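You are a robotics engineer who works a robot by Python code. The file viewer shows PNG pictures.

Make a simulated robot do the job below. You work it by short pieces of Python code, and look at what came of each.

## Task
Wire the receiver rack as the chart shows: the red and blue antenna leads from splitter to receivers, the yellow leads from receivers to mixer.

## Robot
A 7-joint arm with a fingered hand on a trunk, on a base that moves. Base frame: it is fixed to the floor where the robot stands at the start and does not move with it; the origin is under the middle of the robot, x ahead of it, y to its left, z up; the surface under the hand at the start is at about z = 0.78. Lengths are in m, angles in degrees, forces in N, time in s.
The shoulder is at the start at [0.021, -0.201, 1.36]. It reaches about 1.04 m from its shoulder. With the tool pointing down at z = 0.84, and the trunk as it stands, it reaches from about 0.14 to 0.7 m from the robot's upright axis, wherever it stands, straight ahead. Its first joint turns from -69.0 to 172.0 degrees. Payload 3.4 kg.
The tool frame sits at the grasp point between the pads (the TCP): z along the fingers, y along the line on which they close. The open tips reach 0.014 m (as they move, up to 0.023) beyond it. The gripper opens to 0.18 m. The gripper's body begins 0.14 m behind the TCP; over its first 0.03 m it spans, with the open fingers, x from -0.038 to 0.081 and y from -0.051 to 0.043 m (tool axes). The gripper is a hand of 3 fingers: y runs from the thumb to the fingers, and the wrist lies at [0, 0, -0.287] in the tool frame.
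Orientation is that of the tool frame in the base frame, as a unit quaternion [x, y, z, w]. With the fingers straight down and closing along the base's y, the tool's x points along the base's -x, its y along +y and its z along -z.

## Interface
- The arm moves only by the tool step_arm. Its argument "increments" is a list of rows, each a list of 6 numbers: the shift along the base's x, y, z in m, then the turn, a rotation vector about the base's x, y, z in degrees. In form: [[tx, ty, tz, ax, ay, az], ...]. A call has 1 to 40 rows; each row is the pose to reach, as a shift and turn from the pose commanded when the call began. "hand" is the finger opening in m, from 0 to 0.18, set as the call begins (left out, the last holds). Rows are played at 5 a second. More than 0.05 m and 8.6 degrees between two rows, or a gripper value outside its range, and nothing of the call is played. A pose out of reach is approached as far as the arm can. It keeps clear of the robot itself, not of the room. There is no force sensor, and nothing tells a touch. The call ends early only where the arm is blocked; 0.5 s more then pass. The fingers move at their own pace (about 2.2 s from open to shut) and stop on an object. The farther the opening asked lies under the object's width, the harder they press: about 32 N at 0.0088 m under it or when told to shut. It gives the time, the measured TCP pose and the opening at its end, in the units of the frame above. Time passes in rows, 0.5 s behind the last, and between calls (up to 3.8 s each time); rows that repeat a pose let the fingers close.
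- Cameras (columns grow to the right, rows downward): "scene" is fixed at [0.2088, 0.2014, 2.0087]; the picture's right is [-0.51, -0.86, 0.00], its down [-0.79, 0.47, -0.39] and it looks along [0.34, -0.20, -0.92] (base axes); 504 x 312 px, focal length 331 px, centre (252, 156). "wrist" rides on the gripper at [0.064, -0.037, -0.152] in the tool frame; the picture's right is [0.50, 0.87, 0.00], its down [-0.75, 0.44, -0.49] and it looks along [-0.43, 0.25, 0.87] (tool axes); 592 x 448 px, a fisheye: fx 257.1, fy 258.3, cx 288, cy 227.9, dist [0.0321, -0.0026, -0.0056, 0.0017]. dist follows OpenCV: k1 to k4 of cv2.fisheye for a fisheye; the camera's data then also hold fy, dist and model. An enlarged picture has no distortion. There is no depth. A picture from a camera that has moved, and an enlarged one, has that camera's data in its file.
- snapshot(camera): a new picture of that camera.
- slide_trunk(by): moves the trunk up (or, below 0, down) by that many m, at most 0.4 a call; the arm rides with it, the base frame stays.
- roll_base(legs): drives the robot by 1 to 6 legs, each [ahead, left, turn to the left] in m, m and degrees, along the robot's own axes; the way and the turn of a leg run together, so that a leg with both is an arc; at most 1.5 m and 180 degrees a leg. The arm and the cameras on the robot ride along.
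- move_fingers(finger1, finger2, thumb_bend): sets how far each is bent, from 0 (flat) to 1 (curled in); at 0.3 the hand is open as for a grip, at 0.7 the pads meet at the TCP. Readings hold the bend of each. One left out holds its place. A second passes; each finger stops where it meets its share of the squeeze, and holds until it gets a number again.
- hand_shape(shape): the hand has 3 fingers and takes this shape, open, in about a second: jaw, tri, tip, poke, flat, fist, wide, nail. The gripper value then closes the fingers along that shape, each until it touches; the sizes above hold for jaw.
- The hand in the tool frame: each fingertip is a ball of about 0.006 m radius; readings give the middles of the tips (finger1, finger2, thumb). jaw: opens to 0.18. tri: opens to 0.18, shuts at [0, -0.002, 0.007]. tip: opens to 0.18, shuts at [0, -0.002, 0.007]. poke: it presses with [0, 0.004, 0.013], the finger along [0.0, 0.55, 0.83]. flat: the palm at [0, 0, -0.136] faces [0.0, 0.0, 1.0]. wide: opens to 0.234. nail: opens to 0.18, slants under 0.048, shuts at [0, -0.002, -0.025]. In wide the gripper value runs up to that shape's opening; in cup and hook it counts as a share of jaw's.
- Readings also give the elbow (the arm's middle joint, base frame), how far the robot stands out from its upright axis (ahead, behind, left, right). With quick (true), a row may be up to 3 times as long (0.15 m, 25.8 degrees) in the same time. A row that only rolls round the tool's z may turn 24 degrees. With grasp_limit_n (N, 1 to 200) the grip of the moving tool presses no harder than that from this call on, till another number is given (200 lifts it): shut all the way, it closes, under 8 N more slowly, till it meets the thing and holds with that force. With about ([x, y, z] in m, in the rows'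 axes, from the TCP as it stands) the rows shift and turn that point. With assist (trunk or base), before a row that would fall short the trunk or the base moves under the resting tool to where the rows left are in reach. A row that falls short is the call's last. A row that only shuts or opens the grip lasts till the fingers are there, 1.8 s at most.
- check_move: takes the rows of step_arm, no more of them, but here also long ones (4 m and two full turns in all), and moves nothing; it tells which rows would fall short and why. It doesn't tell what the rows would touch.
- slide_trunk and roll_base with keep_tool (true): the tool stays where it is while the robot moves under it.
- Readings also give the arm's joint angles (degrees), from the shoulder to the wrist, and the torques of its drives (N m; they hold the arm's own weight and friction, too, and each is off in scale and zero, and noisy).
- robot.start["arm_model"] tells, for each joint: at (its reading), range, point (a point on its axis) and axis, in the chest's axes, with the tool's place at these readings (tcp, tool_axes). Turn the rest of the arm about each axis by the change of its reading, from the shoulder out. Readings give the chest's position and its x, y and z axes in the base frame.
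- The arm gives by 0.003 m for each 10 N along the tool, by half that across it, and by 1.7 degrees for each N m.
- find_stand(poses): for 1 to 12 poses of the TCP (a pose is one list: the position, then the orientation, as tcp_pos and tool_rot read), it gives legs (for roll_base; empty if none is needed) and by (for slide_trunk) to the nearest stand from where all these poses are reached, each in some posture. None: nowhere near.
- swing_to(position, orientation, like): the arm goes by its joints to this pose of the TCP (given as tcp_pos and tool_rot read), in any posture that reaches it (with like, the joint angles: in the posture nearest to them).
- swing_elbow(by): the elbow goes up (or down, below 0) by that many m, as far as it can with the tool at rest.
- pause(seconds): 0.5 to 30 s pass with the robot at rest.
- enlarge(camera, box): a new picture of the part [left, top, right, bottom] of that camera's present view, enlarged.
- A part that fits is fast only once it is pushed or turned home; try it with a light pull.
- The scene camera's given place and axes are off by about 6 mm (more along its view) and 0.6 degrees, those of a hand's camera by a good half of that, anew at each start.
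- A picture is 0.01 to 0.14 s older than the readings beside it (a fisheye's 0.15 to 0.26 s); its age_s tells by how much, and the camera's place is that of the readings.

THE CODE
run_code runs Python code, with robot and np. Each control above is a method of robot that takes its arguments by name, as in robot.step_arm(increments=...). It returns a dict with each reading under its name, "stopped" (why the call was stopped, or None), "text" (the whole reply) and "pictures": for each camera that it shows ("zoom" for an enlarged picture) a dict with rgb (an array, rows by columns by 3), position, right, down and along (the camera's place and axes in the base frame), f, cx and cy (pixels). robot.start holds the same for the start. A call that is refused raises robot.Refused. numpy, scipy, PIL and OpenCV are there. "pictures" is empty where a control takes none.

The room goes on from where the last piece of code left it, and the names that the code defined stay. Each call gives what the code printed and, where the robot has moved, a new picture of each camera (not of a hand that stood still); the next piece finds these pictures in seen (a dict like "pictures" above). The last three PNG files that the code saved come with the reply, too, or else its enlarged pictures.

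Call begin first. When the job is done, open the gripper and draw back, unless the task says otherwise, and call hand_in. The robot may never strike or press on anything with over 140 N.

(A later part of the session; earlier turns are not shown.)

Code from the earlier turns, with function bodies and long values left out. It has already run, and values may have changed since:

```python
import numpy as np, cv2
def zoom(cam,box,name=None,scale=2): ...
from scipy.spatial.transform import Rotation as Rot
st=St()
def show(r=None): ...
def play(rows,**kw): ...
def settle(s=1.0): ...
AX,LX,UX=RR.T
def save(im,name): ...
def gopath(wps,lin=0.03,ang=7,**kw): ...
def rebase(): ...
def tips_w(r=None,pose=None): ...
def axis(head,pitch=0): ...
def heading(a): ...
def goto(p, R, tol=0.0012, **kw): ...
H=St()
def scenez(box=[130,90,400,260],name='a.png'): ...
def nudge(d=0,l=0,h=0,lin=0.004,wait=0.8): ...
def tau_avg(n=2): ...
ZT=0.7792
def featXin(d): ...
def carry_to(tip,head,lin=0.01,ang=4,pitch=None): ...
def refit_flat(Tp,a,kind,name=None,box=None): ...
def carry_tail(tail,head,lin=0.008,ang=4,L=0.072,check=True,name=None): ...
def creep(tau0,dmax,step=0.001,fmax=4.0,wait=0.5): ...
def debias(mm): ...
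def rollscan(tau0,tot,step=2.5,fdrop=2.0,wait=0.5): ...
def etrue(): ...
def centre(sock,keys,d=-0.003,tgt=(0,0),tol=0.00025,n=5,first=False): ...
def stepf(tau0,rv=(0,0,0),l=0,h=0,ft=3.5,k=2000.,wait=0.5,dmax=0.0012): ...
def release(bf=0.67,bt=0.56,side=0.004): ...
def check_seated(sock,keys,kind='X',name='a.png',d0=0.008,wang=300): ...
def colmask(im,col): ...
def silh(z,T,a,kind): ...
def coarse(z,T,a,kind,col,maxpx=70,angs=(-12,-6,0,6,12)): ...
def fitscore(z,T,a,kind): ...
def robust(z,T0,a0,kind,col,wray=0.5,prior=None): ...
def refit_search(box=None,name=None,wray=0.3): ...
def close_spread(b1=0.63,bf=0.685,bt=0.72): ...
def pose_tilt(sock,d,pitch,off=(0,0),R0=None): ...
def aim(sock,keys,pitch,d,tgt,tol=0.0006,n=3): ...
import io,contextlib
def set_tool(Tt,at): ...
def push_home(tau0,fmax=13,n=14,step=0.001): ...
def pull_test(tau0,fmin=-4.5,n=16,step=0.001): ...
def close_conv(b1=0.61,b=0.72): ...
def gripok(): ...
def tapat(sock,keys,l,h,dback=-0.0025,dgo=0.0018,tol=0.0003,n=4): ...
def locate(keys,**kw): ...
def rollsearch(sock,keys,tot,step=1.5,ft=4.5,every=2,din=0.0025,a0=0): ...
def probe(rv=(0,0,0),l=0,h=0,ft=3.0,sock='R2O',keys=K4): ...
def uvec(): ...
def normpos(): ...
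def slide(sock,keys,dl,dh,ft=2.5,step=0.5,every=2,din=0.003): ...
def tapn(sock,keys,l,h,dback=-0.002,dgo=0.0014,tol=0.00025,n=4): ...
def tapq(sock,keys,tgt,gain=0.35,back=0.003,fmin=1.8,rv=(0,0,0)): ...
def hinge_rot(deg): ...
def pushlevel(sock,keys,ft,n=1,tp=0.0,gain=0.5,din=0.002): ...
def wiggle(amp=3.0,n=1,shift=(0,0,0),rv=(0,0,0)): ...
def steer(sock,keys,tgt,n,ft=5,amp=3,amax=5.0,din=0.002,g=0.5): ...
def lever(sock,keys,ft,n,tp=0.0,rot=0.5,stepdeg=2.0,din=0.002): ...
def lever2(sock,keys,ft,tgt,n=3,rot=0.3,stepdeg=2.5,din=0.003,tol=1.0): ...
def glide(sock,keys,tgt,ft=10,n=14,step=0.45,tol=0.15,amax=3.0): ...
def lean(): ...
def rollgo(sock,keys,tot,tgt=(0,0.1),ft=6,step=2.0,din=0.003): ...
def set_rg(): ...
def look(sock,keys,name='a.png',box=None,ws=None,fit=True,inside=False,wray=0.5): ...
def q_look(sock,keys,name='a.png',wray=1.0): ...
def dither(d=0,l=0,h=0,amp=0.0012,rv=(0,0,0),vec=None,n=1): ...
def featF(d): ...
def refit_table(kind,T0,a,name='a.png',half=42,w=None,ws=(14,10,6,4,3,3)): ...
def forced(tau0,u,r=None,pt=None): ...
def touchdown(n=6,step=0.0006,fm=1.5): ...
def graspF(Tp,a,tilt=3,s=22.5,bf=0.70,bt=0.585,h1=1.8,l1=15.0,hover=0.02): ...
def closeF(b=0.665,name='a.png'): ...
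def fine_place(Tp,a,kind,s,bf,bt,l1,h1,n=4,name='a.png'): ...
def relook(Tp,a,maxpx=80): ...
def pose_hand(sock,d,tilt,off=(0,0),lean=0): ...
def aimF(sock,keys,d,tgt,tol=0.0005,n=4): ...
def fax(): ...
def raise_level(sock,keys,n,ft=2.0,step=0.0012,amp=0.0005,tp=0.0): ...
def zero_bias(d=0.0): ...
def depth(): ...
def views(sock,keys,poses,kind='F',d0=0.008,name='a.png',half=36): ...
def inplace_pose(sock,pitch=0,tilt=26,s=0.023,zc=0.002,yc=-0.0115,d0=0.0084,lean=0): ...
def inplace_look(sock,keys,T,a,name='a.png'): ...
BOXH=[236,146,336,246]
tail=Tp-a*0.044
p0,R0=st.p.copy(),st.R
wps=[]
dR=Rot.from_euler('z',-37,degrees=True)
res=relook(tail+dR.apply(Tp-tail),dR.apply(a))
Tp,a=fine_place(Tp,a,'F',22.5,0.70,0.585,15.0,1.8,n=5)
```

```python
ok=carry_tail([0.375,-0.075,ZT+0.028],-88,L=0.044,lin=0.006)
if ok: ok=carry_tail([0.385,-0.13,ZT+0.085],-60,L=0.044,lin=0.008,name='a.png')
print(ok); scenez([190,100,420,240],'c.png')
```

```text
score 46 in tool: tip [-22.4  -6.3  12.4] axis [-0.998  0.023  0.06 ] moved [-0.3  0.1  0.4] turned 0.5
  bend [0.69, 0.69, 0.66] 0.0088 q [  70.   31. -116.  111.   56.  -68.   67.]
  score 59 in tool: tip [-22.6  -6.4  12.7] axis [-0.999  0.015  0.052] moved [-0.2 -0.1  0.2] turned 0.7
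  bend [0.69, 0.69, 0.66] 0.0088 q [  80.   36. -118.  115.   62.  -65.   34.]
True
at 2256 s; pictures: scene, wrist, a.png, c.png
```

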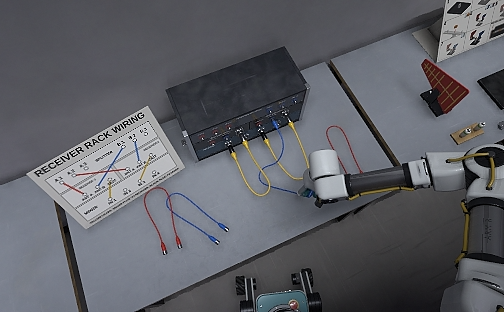

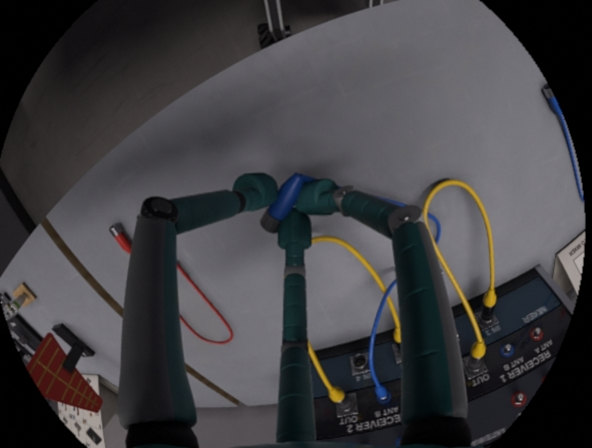

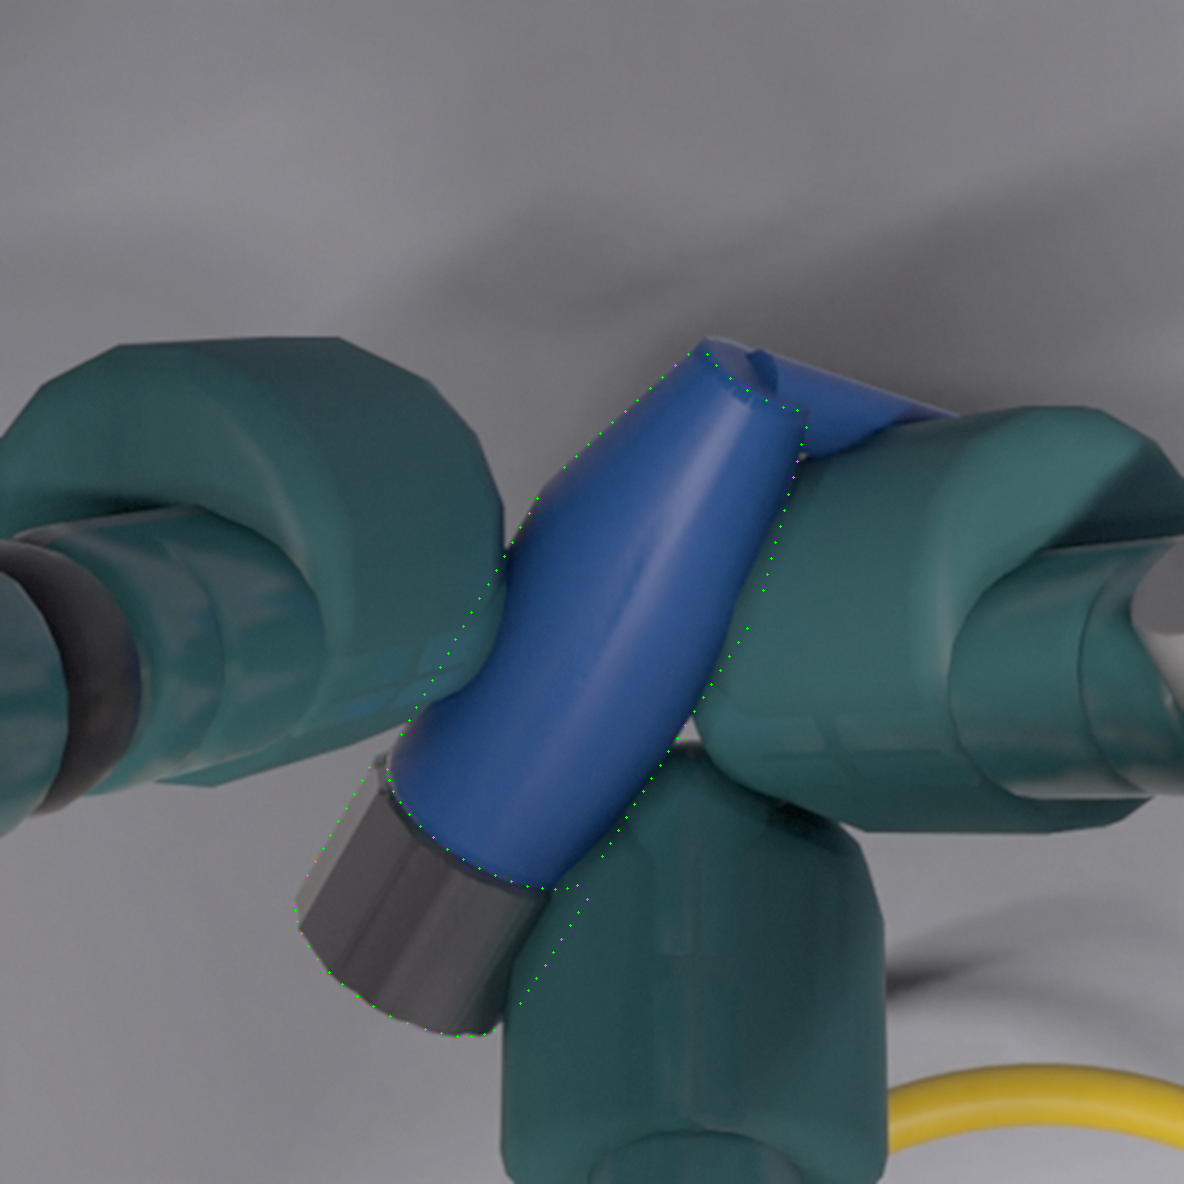

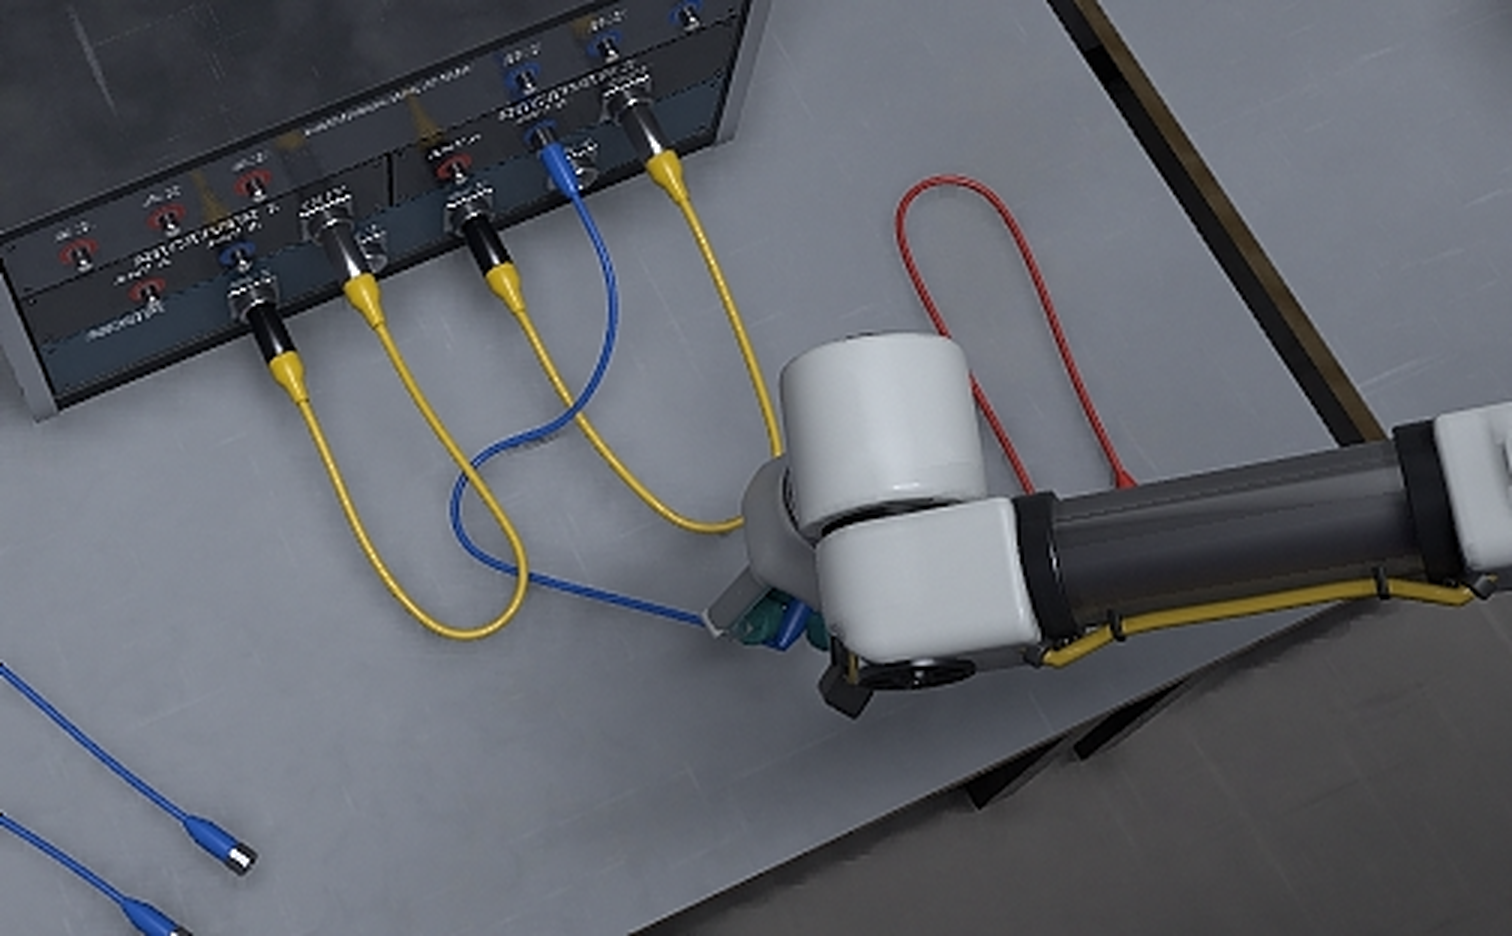

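```python
ok=carry_tail([0.375,-0.22,ZT+0.13],-35,L=0.044,lin=0.010)
scenez([190,100,420,240],'b.png')
if ok: ok=carry_tail([0.47,-0.23,ZT+0.185],-12,L=0.044,lin=0.010,name='a.png')
print(ok); scenez([190,100,420,240],'c.png')
```

```text
score 58 in tool: tip [-22.5  -6.5  12.3] axis [-0.999  0.013  0.05 ] moved [ 0.2 -0.1 -0.4] turned 0.2
  bend [0.69, 0.69, 0.66] 0.0088 q [  88.   46. -121.  116.   69.  -62.   -2.]
  score 56 in tool: tip [-22.5  -6.5  12.2] axis [-0.999  0.012  0.043] moved [-0.  -0.  -0.1] turned 0.4
  bend [0.69, 0.69, 0.66] 0.0088 q [  96.   36. -118.  103.   86.  -63.  -34.]
True
at 2263 s; pictures: scene, wrist, b.png, a.png, c.png
```

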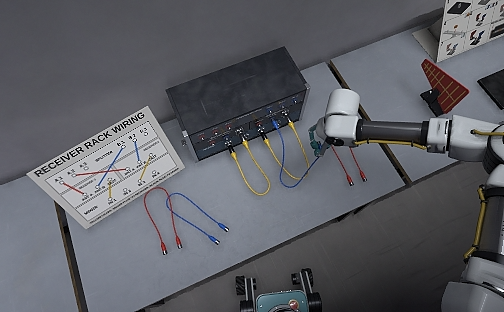

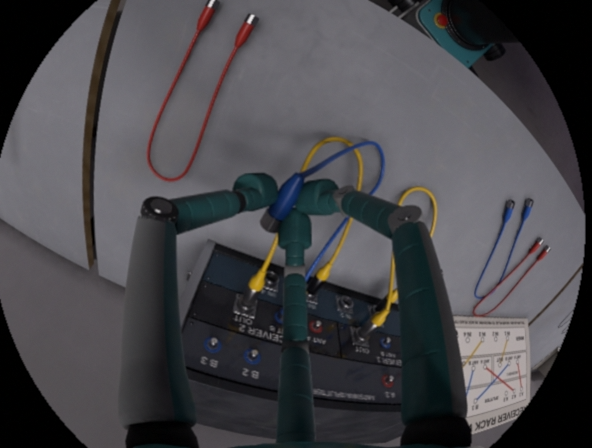

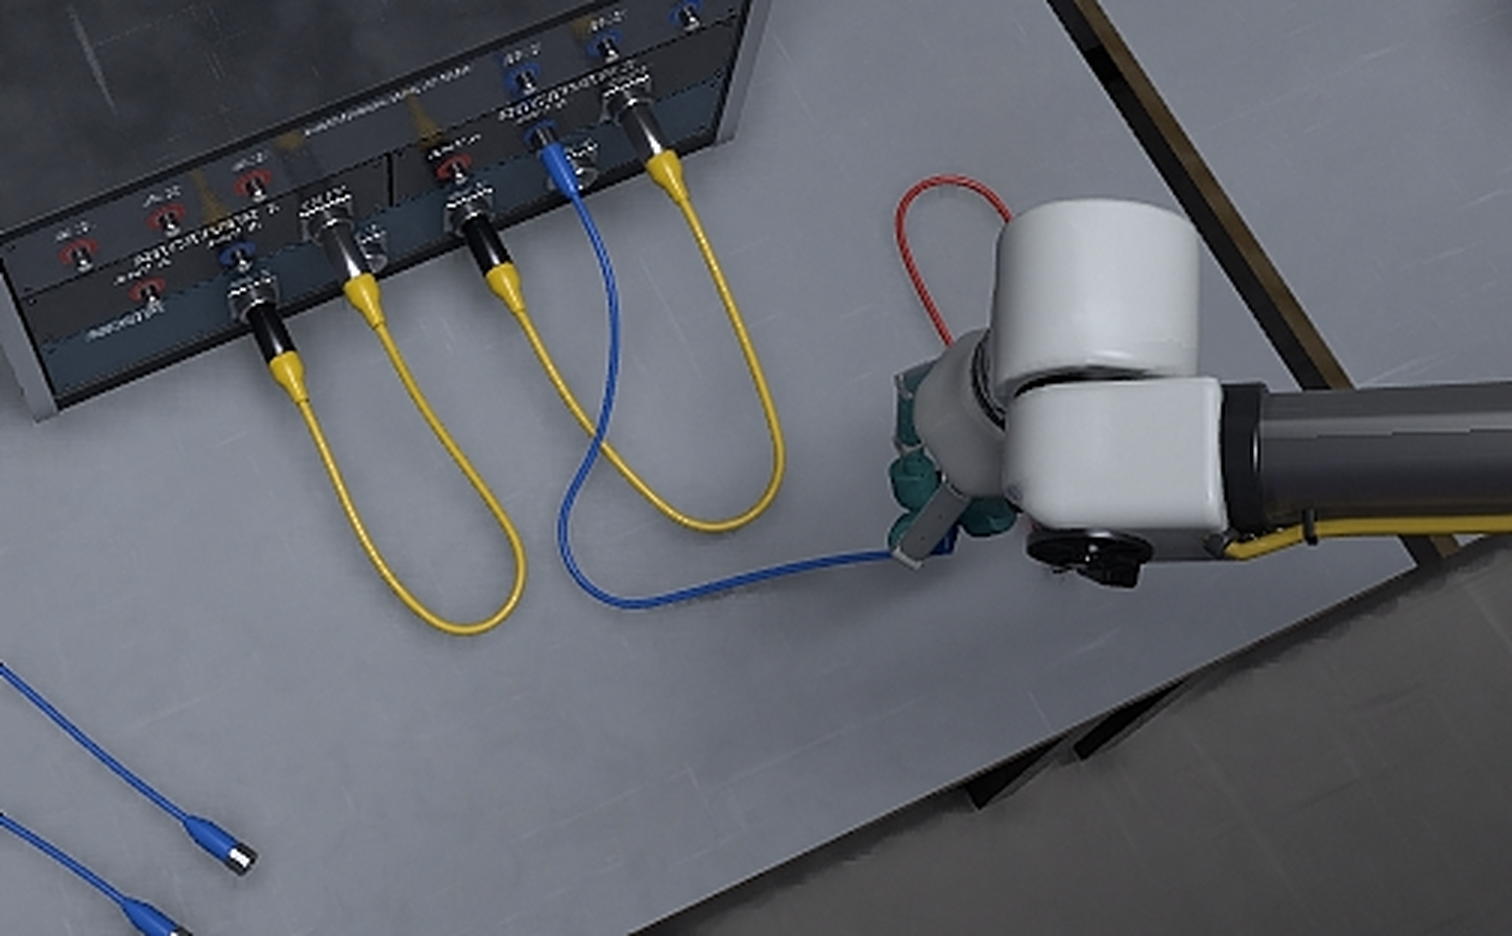

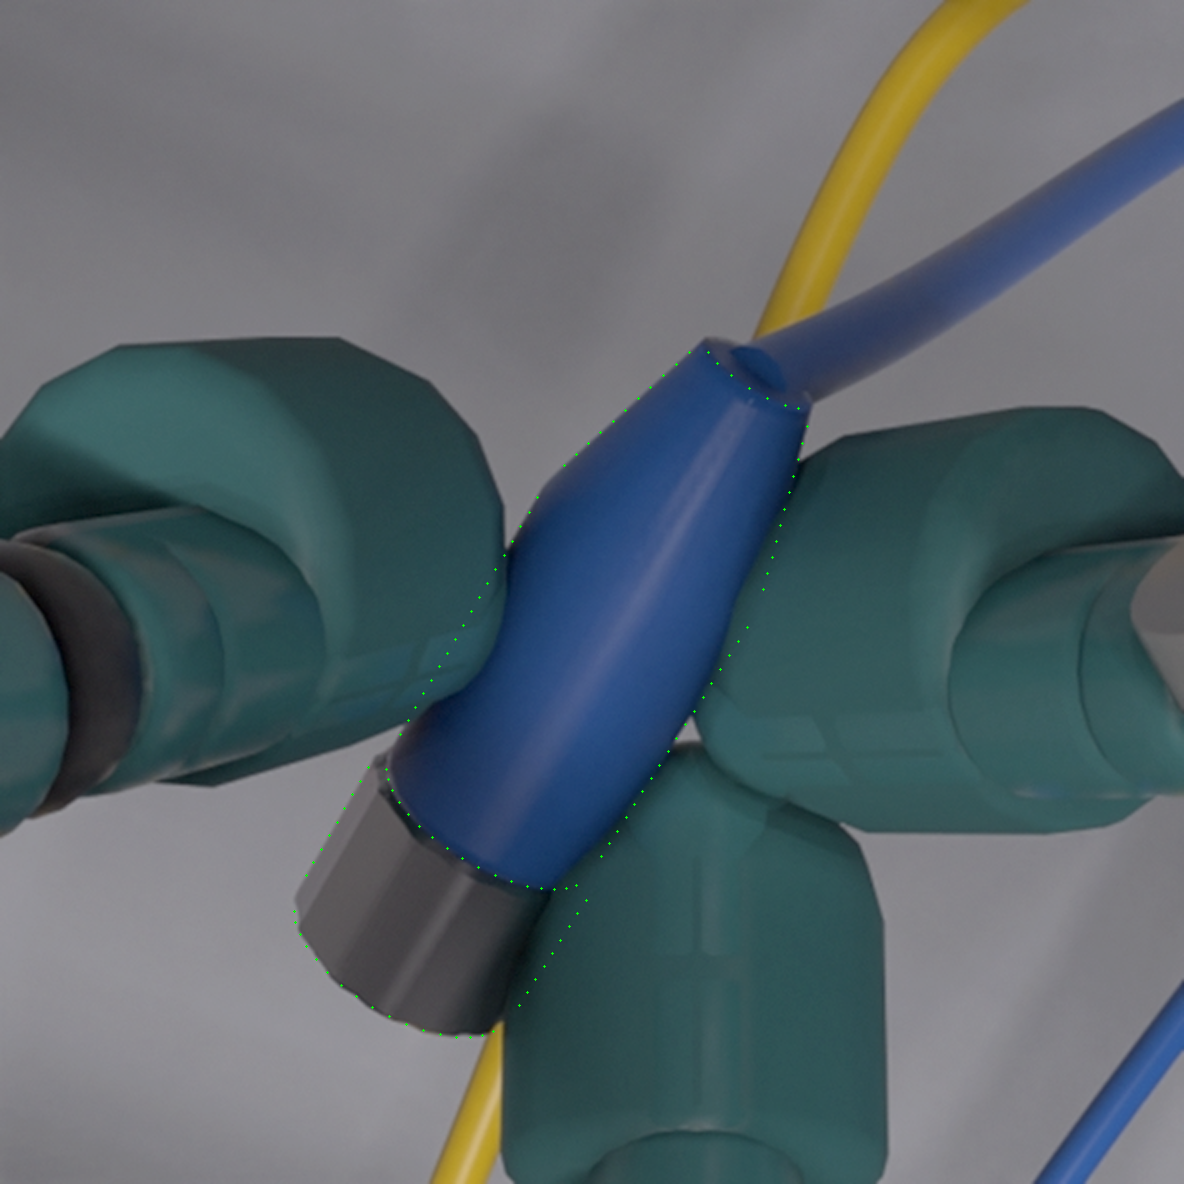

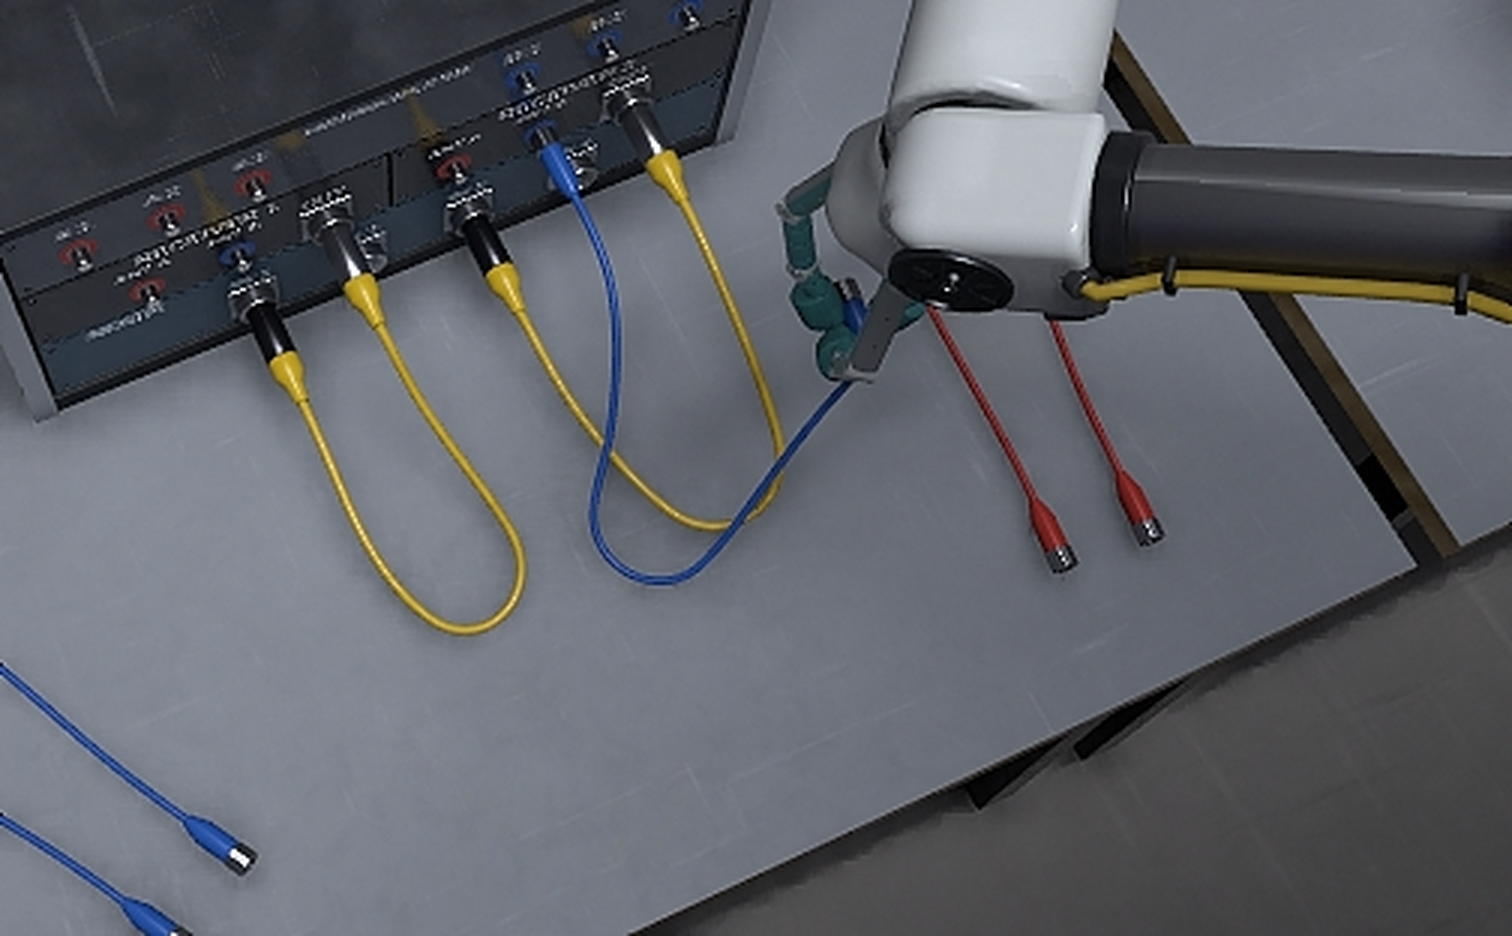

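```python
sock='B2'; keys=['B1','B3','R2A','B2','A3']
p,R=pose_hand(sock,-0.045,26,(0.003,0.012))
r=gopath([(p-AX*0.05+UX*0.005,R),(p,R)],lin=0.012,ang=3); settle(1.0); rebase(); show()
z,Tt,aa=refit_search(); H.bias=1.6
cc=locate(keys); print(H.loc,cc)
```

```text
t 2266.7 pos [ 0.6272 -0.1938  0.9749] dp [ 0.4411 -0.0838  0.3166] drot [-0.03 -0.1  -0.05] gap 0.0087 stop None 
  q [88.8, 30.0, -117.9, 97.2, 57.1, -48.4, -22.4] tau [22.18, -0.26, 7.33, -0.47, -0.98, 0.11, 0.05]
  score 50 in tool: tip [-22.9  -6.4  13. ] axis [-0.999  0.011  0.048] moved [-0.3  0.1  0.8] turned 0.3
  cam corr (d,l,h) [ 1.6  -1.    1.09] {'R2A': 0.05, 'B2': 0.05}
  cam corr (d,l,h) [ 1.6  -1.    1.09] {'R2A': 0.05, 'B2': 0.05}
 [ 0.0015 -0.0012  0.0011]
at 2267 s; pictures: scene, wrist, 7933_zoom.png, 7934_zoom.png, 7935_zoom.png
```

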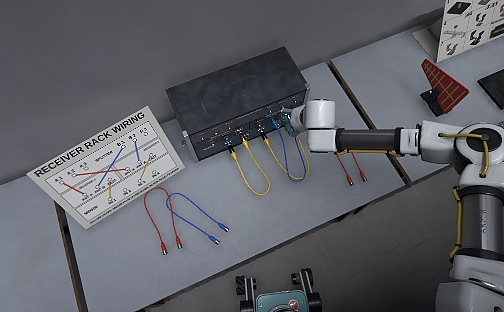

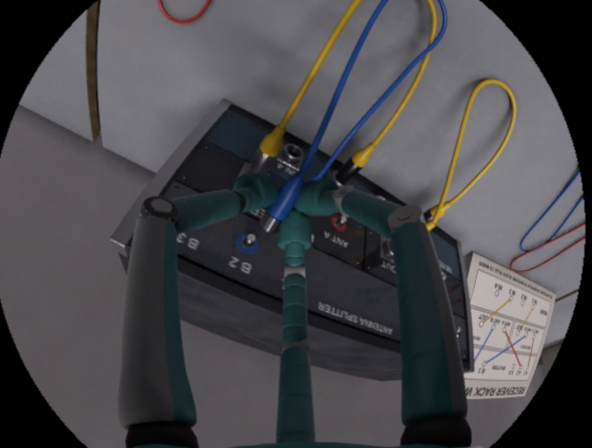

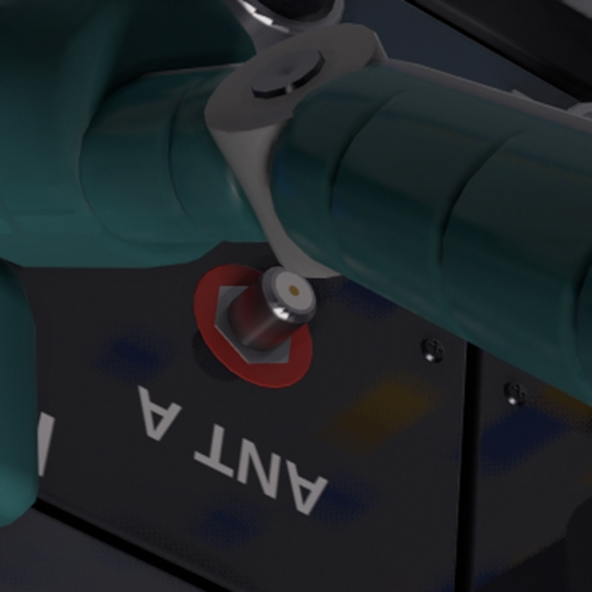

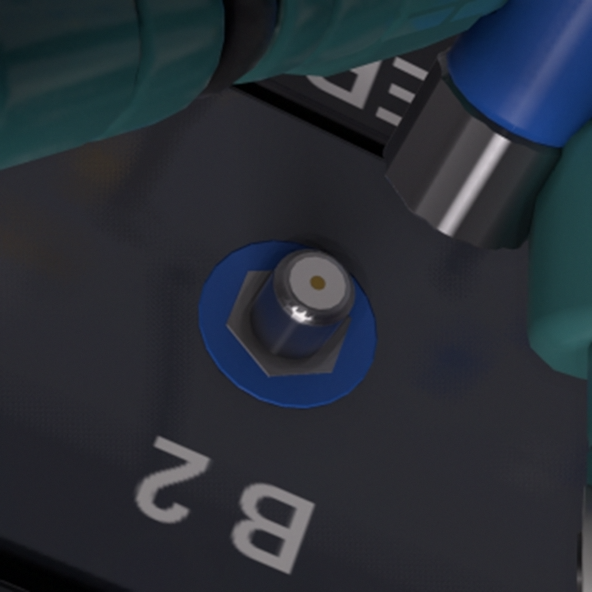

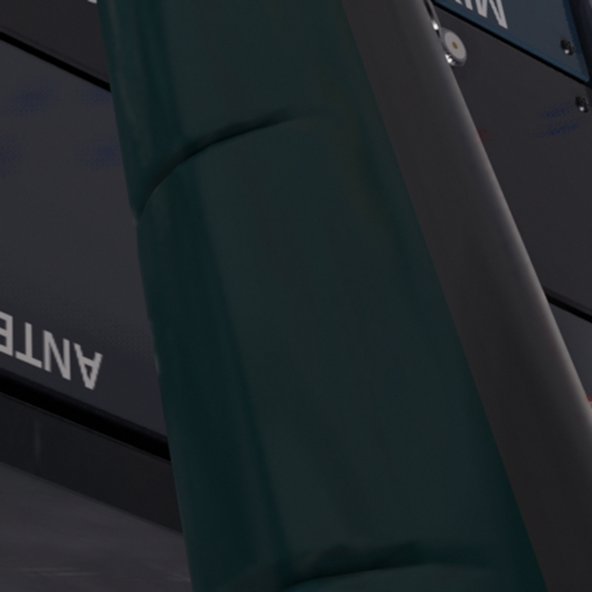

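```python
BOXH=[232,158,332,258]
p,R=pose_hand(sock,-0.012,26); goto(p,R,lin=0.008); rebase()
keys=['B1','B2','B3','R2A','A3','A2']
cc=locate(keys); print(H.loc)
e=look(sock,keys,'a.png')
```

```text
cam corr (d,l,h) [0.61 0.46 0.45] {'B1': 0.03, 'B2': 0.04}
  cam corr (d,l,h) [0.61 0.46 0.45] {'B1': 0.03, 'B2': 0.04}

  cam corr (d,l,h) [0.62 0.47 0.44] {'B1': 0.03, 'B2': 0.05}
  true (d,l,h) [-11.95  -0.87   1.65] yaw 0.4 pitch 23.0 | shift [-1.16 -0.04  0.98] turn 0.4 score 49
at 2269 s; pictures: scene, wrist, a.png
```

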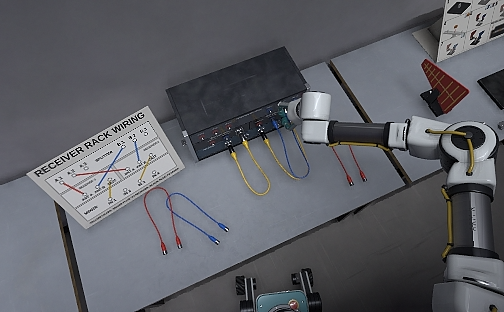

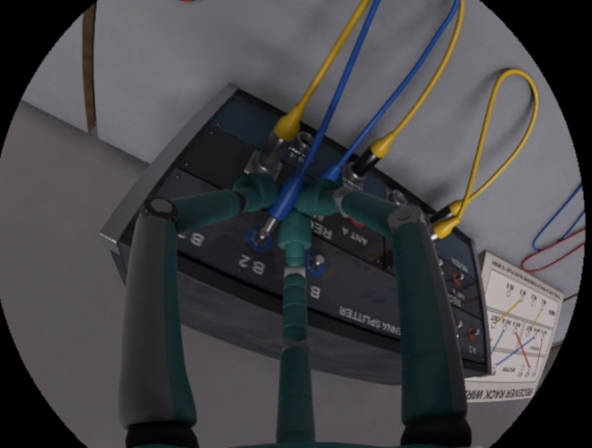

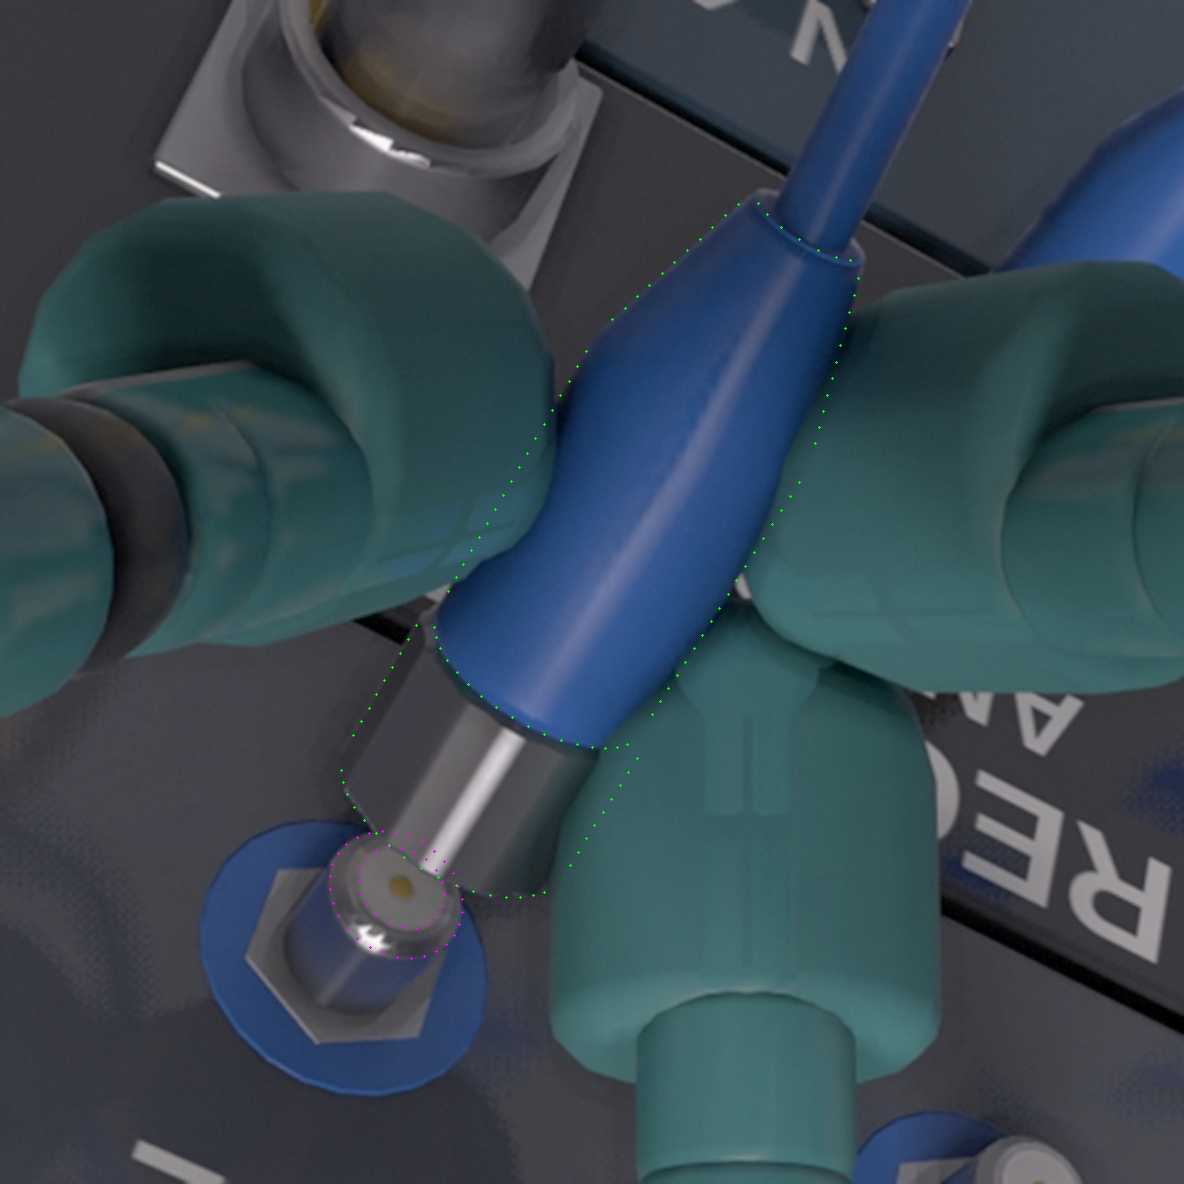

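```python
keys=['B1','B2','R1A','A1','A2','B3']
rs=[]
for i in range(3):
    with contextlib.redirect_stdout(io.StringIO()): look(sock,keys,None)
    H.sg=0.0225; set_rg(); rs.append(H.rg); H.rg=None; print(H.loc,(H.Tt*1000).round(1),H.at.round(3),round(rs[-1]*1000,2),round(H.sc))
H.rg=np.mean(rs)+0.0005
aimF(sock,keys,-0.005,(0,-0.0015)); tau0=tau_avg(3)
for i in range(10):
    nudge(d=0.0008,wait=0.5); e,al=q_look(sock,keys)
    if fax()>1.5: break
print(H.loc)
```

```text
cam corr (d,l,h) [0.62 0.46 0.45] {'B1': 0.03, 'B2': 0.05}
 [-22.2  -6.5  11.6] [-0.999  0.017  0.044] 172.09 49
  cam corr (d,l,h) [0.61 0.46 0.45] {'B1': 0.03, 'B2': 0.04}
 [-22.2  -6.5  11.5] [-0.999  0.017  0.046] 172.01 49
  cam corr (d,l,h) [0.61 0.46 0.45] {'B1': 0.03, 'B2': 0.04}
 [-22.2  -6.5  11.5] [-0.999  0.017  0.045] 172.04 51
   aim [-11.75  -0.84   1.6 ] [ 0.4 24.1] 2 50
   aim [-4.62  0.46 -2.13] [ 0.5 24. ] 0 47
   aim [-5.02  0.45 -0.99] [ 0.5 23.9] 0 48
   aim [-4.79  0.11 -2.2 ] [ 0.4 23.9] 2 48
e [-4.51 -0.1  -1.42] norm [ 0.85 -4.73] y/p [ 0.4 23.3] F 0.1 fv [-0.4  0.1  0.6] eff 2.1 cc 0 sc 45 fx [6.7, -5.9]
e [-3.19  0.81 -1.3 ] norm [ 1.48 -3.64] y/p [ 0.4 23.3] F -0.2 fv [ 0.2 -0.  -0.4] eff 2.2 cc 0 sc 44 fx [6.7, -5.9]
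e [-2.76  0.66 -1.67] norm [ 1.23 -3.68] y/p [ 0.3 23.3] F -0.2 fv [-0.3 -0.1  0.3] eff 2.2 cc 0 sc 43 fx [6.7, -5.9]
e [-1.9  -0.01 -1.78] norm [ 0.39 -3.17] y/p [ 0.2 23.2] F -0.2 fv [-0.1 -0.  -0. ] eff 2.3 cc 0 sc 43 fx [6.7, -5.9]
e [-1.64 -0.24 -1.19] norm [ 0.1 -2.4] y/p [ 0.2 23.2] F 0.3 fv [ 0.3  0.  -0. ] eff 2.2 cc 0 sc 42 fx [6.7, -5.9]
e [-0.25 -0.56 -1.47] norm [-0.5  -1.65] y/p [ 0.2 23.3] F -0.1 fv [-0.1  0.   0. ] eff 2.2 cc 0 sc 47 fx [6.7, -5.9]
e [ 1.2   0.63 -2.52] norm [ 0.38 -1.65] y/p [ 0.  23.2] F 0.2 fv [ 0.6  0.  -0.4] eff 2.2 cc 0 sc 51 fx [6.7, -5.9]
e [ 0.58 -0.06 -0.26] norm [-0.18  0.16] y/p [-0.8 26.3] F 0.5 fv [-0.4  0.4  0.9] eff -1.2 cc 0 sc 41 fx [6.7, -5.9]
e [ 0.39 -0.37  0.16] norm [-0.46  0.44] y/p [ 0.1 27.4] F 1.8 fv [ 1.8  0.  -0. ] eff -2.5 cc 0 sc 45 fx [6.7, -5.9]
  cam corr (d,l,h) [0.57 0.31 1.02] {'B1': 0.02}
at 2286 s; pictures: scene, wrist, a.png
```

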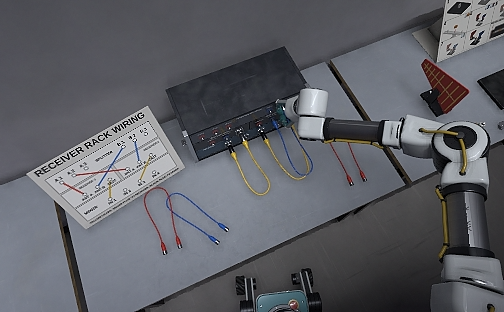

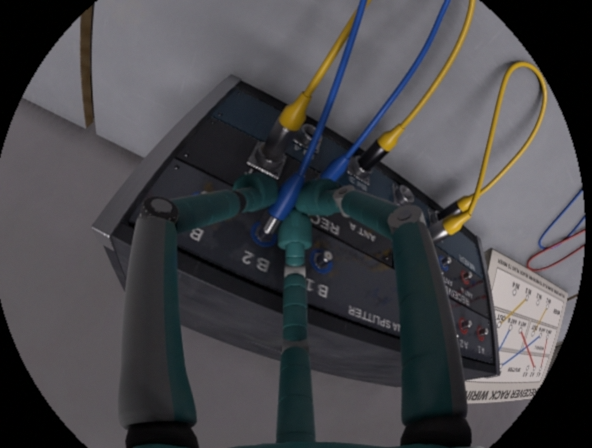

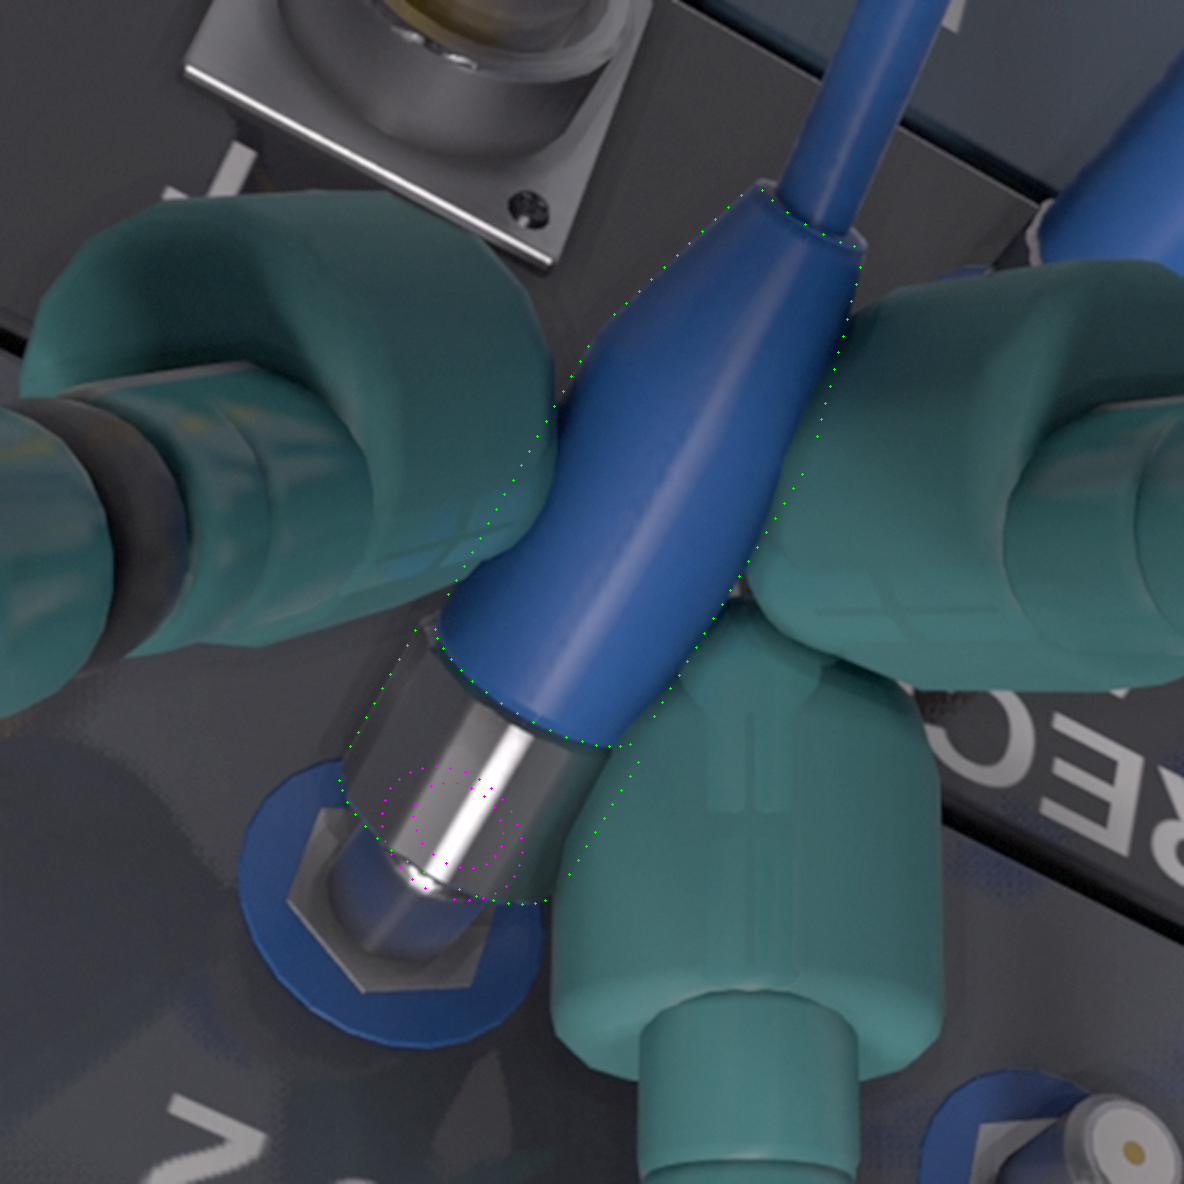

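```python
print(raise_level(sock,keys,10,ft=2.3))
```

```text
e [ 0.98 -0.34  0.2 ] norm [-0.55  0.92] y/p [ 0.3 23.7] F 2.2 fv [ 2.6  0.1 -0.5] eff 1.5 cc 0 sc 46 fx [6.7, -5.9]
e [ 1.97 -0.05 -0.4 ] norm [-0.46  1.06] y/p [ 0.5 21.3] F 2.3 fv [ 2.7 -0.3 -0.4] eff 4.2 cc 0 sc 50 fx [6.7, -5.9]
e [ 1.68 -0.12 -0.32] norm [-0.47  0.93] y/p [ 0.1 19.9] F 2.3 fv [1.7 0.1 0.7] eff 5.7 cc 2 sc 55 fx [6.7, -5.9]
e [ 2.08 -0.11 -0.28] norm [-0.54  1.27] y/p [ 0.3 17.1] F 2.9 fv [ 2.8 -0.1  0.2] eff 8.7 cc 2 sc 52 fx [6.7, -5.9]
e [ 2.56  0.09 -0.3 ] norm [-0.44  1.64] y/p [-0.6 14.1] F 2.8 fv [ 1.7 -0.   1.4] eff 11.8 cc 2 sc 52 fx [6.7, -5.9]
e [ 2.79  0.01 -0.3 ] norm [-0.58  1.84] y/p [ 0.9 10.4] F 2.8 fv [ 1.8 -0.3  1.4] eff 15.5 cc 2 sc 49 fx [6.7, -5.9]
e [ 2.86  0.11 -0.4 ] norm [-0.49  1.81] y/p [0.3 8.7] F 2.8 fv [ 1.9 -0.2  1.2] eff 17.3 cc 2 sc 48 fx [6.7, -5.9]
e [ 3.    0.07 -0.39] norm [-0.56  1.94] y/p [0.3 5.6] F 2.6 fv [ 2.4 -0.4  0.4] eff 20.4 cc 2 sc 45 fx [6.7, -5.9]
e [ 2.76  0.1  -0.38] norm [-0.48  1.79] y/p [-0.1  3.5] F 1.5 fv [ 0.9 -0.   0.9] eff 22.6 cc 2 sc 46 fx [6.7, -5.9]
e [ 2.88  0.17 -0.4 ] norm [-0.43  1.89] y/p [0.1 0.6] F 2.0 fv [ 1.4 -0.1  0.8] eff 25.5 cc 2 sc 40 fx [6.7, -5.9]
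0
at 2304 s; pictures: scene, wrist, a.png
```

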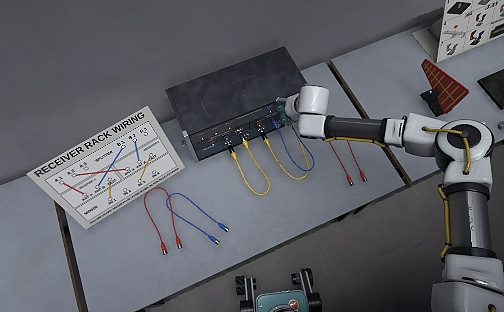

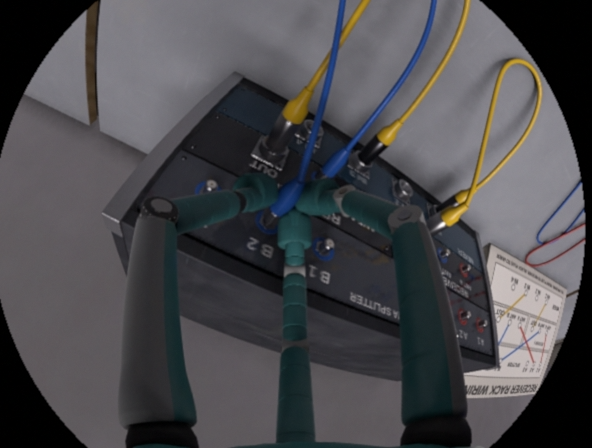

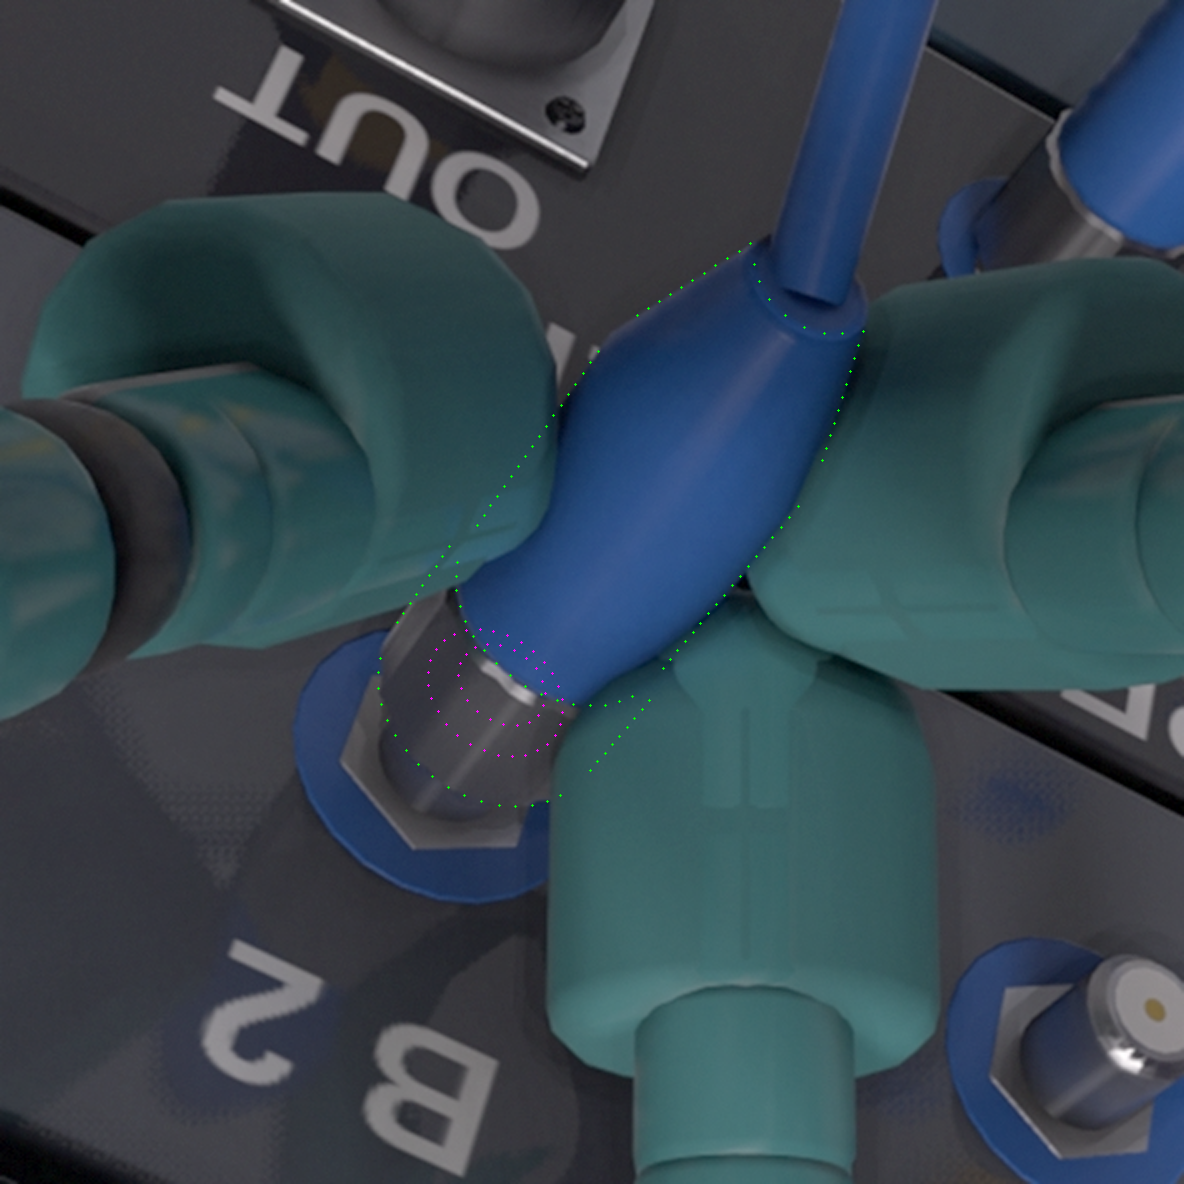

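```python
def push_on(sock,keys,n=14,fmax=14,dstop=7.9,step=0.0009,amp=0.0006):
    for i in range(n):
        al=np.degrees(np.arcsin(H.al[1:]))
        dither(d=step,l=float(np.clip(np.radians(al[0])*0.015,-0.0005,0.0005)),h=float(np.clip(np.radians(al[1])*0.015,-0.0006,0.0006)),amp=amp)
        e,al=q_look(sock,keys); print('      depth %.2f'%depth())
        if depth()>dstop: return 1
        if fax()>fmax or H.sc<20 or abs(al).max()>8 or abs(e[1])>0.0015: return -1
    return 0
print(push_on(sock,keys))
```

```text
e [ 3.34  0.1  -0.42] norm [-0.58  2.26] y/p [-0.8 -0.5] F 2.5 fv [ 3.   0.1 -0.7] eff 26.5 cc 2 sc 36 fx [6.7, -4.7]
      depth 2.82
e [ 3.48  0.13 -0.43] norm [-0.59  2.35] y/p [-0.1  1.4] F 3.4 fv [ 4.1 -0.3 -0.7] eff 24.6 cc 2 sc 41 fx [7.3, -4.7]
      depth 2.93
e [ 4.4   0.15 -0.51] norm [-0.79  3.04] y/p [0.5 0.2] F 3.8 fv [ 3.8 -0.1  0.1] eff 25.8 cc 2 sc 40 fx [7.3, -4.7]
      depth 3.77
e [ 4.87  0.13 -0.61] norm [-0.89  3.33] y/p [-0.1  0.1] F 4.8 fv [ 4.8  0.4 -0.2] eff 25.9 cc 2 sc 40 fx [7.3, -4.9]
      depth 4.12
e [ 5.22  0.14 -0.69] norm [-0.95  3.53] y/p [-0.5  0.4] F 4.8 fv [4.3 0.9 0.1] eff 25.6 cc 2 sc 40 fx [7.3, -4.9]
      depth 4.36
e [ 5.36  0.17 -0.7 ] norm [-0.94  3.65] y/p [-0.6  0.6] F 5.0 fv [ 5.2  0.6 -0.7] eff 25.3 cc 2 sc 40 fx [6.5, -3.3]
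      depth 4.49
e [ 5.74  0.22 -0.89] norm [-1.    3.79] y/p [-0.1 -0. ] F 5.9 fv [ 6.7 -0.5 -0.7] eff 26.0 cc 2 sc 39 fx [7.3, -3.3]
      depth 4.65
e [ 6.99  0.34 -1.53] norm [-1.11  4.2 ] y/p [3.3 1. ] F 3.8 fv [ 5.9 -2.3 -1.4] eff 25.1 cc 2 sc 37 fx [2.7, -7.0]
      depth 5.13
e [ 7.06  0.38 -1.55] norm [-1.08  4.24] y/p [2.9 1. ] F 4.7 fv [ 6.4 -2.  -0.9] eff 25.1 cc 2 sc 37 fx [3.9, -8.1]
      depth 5.17
e [ 7.27  0.41 -1.99] norm [-1.08  4.02] y/p [ 2.7 -0. ] F 7.1 fv [10.1 -2.2 -2.5] eff 26.1 cc 2 sc 36 fx [3.9, -7.5]
      depth 4.86
e [ 5.78  0.35 -1.83] norm [-0.87  3.1 ] y/p [0.4 6.2] F 3.5 fv [ 4.1  1.6 -1.9] eff 20.2 cc 2 sc 33 fx [6.6, -2.7]
      depth 3.64
e [4.38 0.05 0.22] norm [-0.87  3.93] y/p [-1.1 12.8] F 5.8 fv [ 9.  -0.6 -3.9] eff 13.7 cc 2 sc 51 fx [7.3, -4.6]
      depth 4.64
-1
at 2327 s; pictures: scene, wrist, a.png
```

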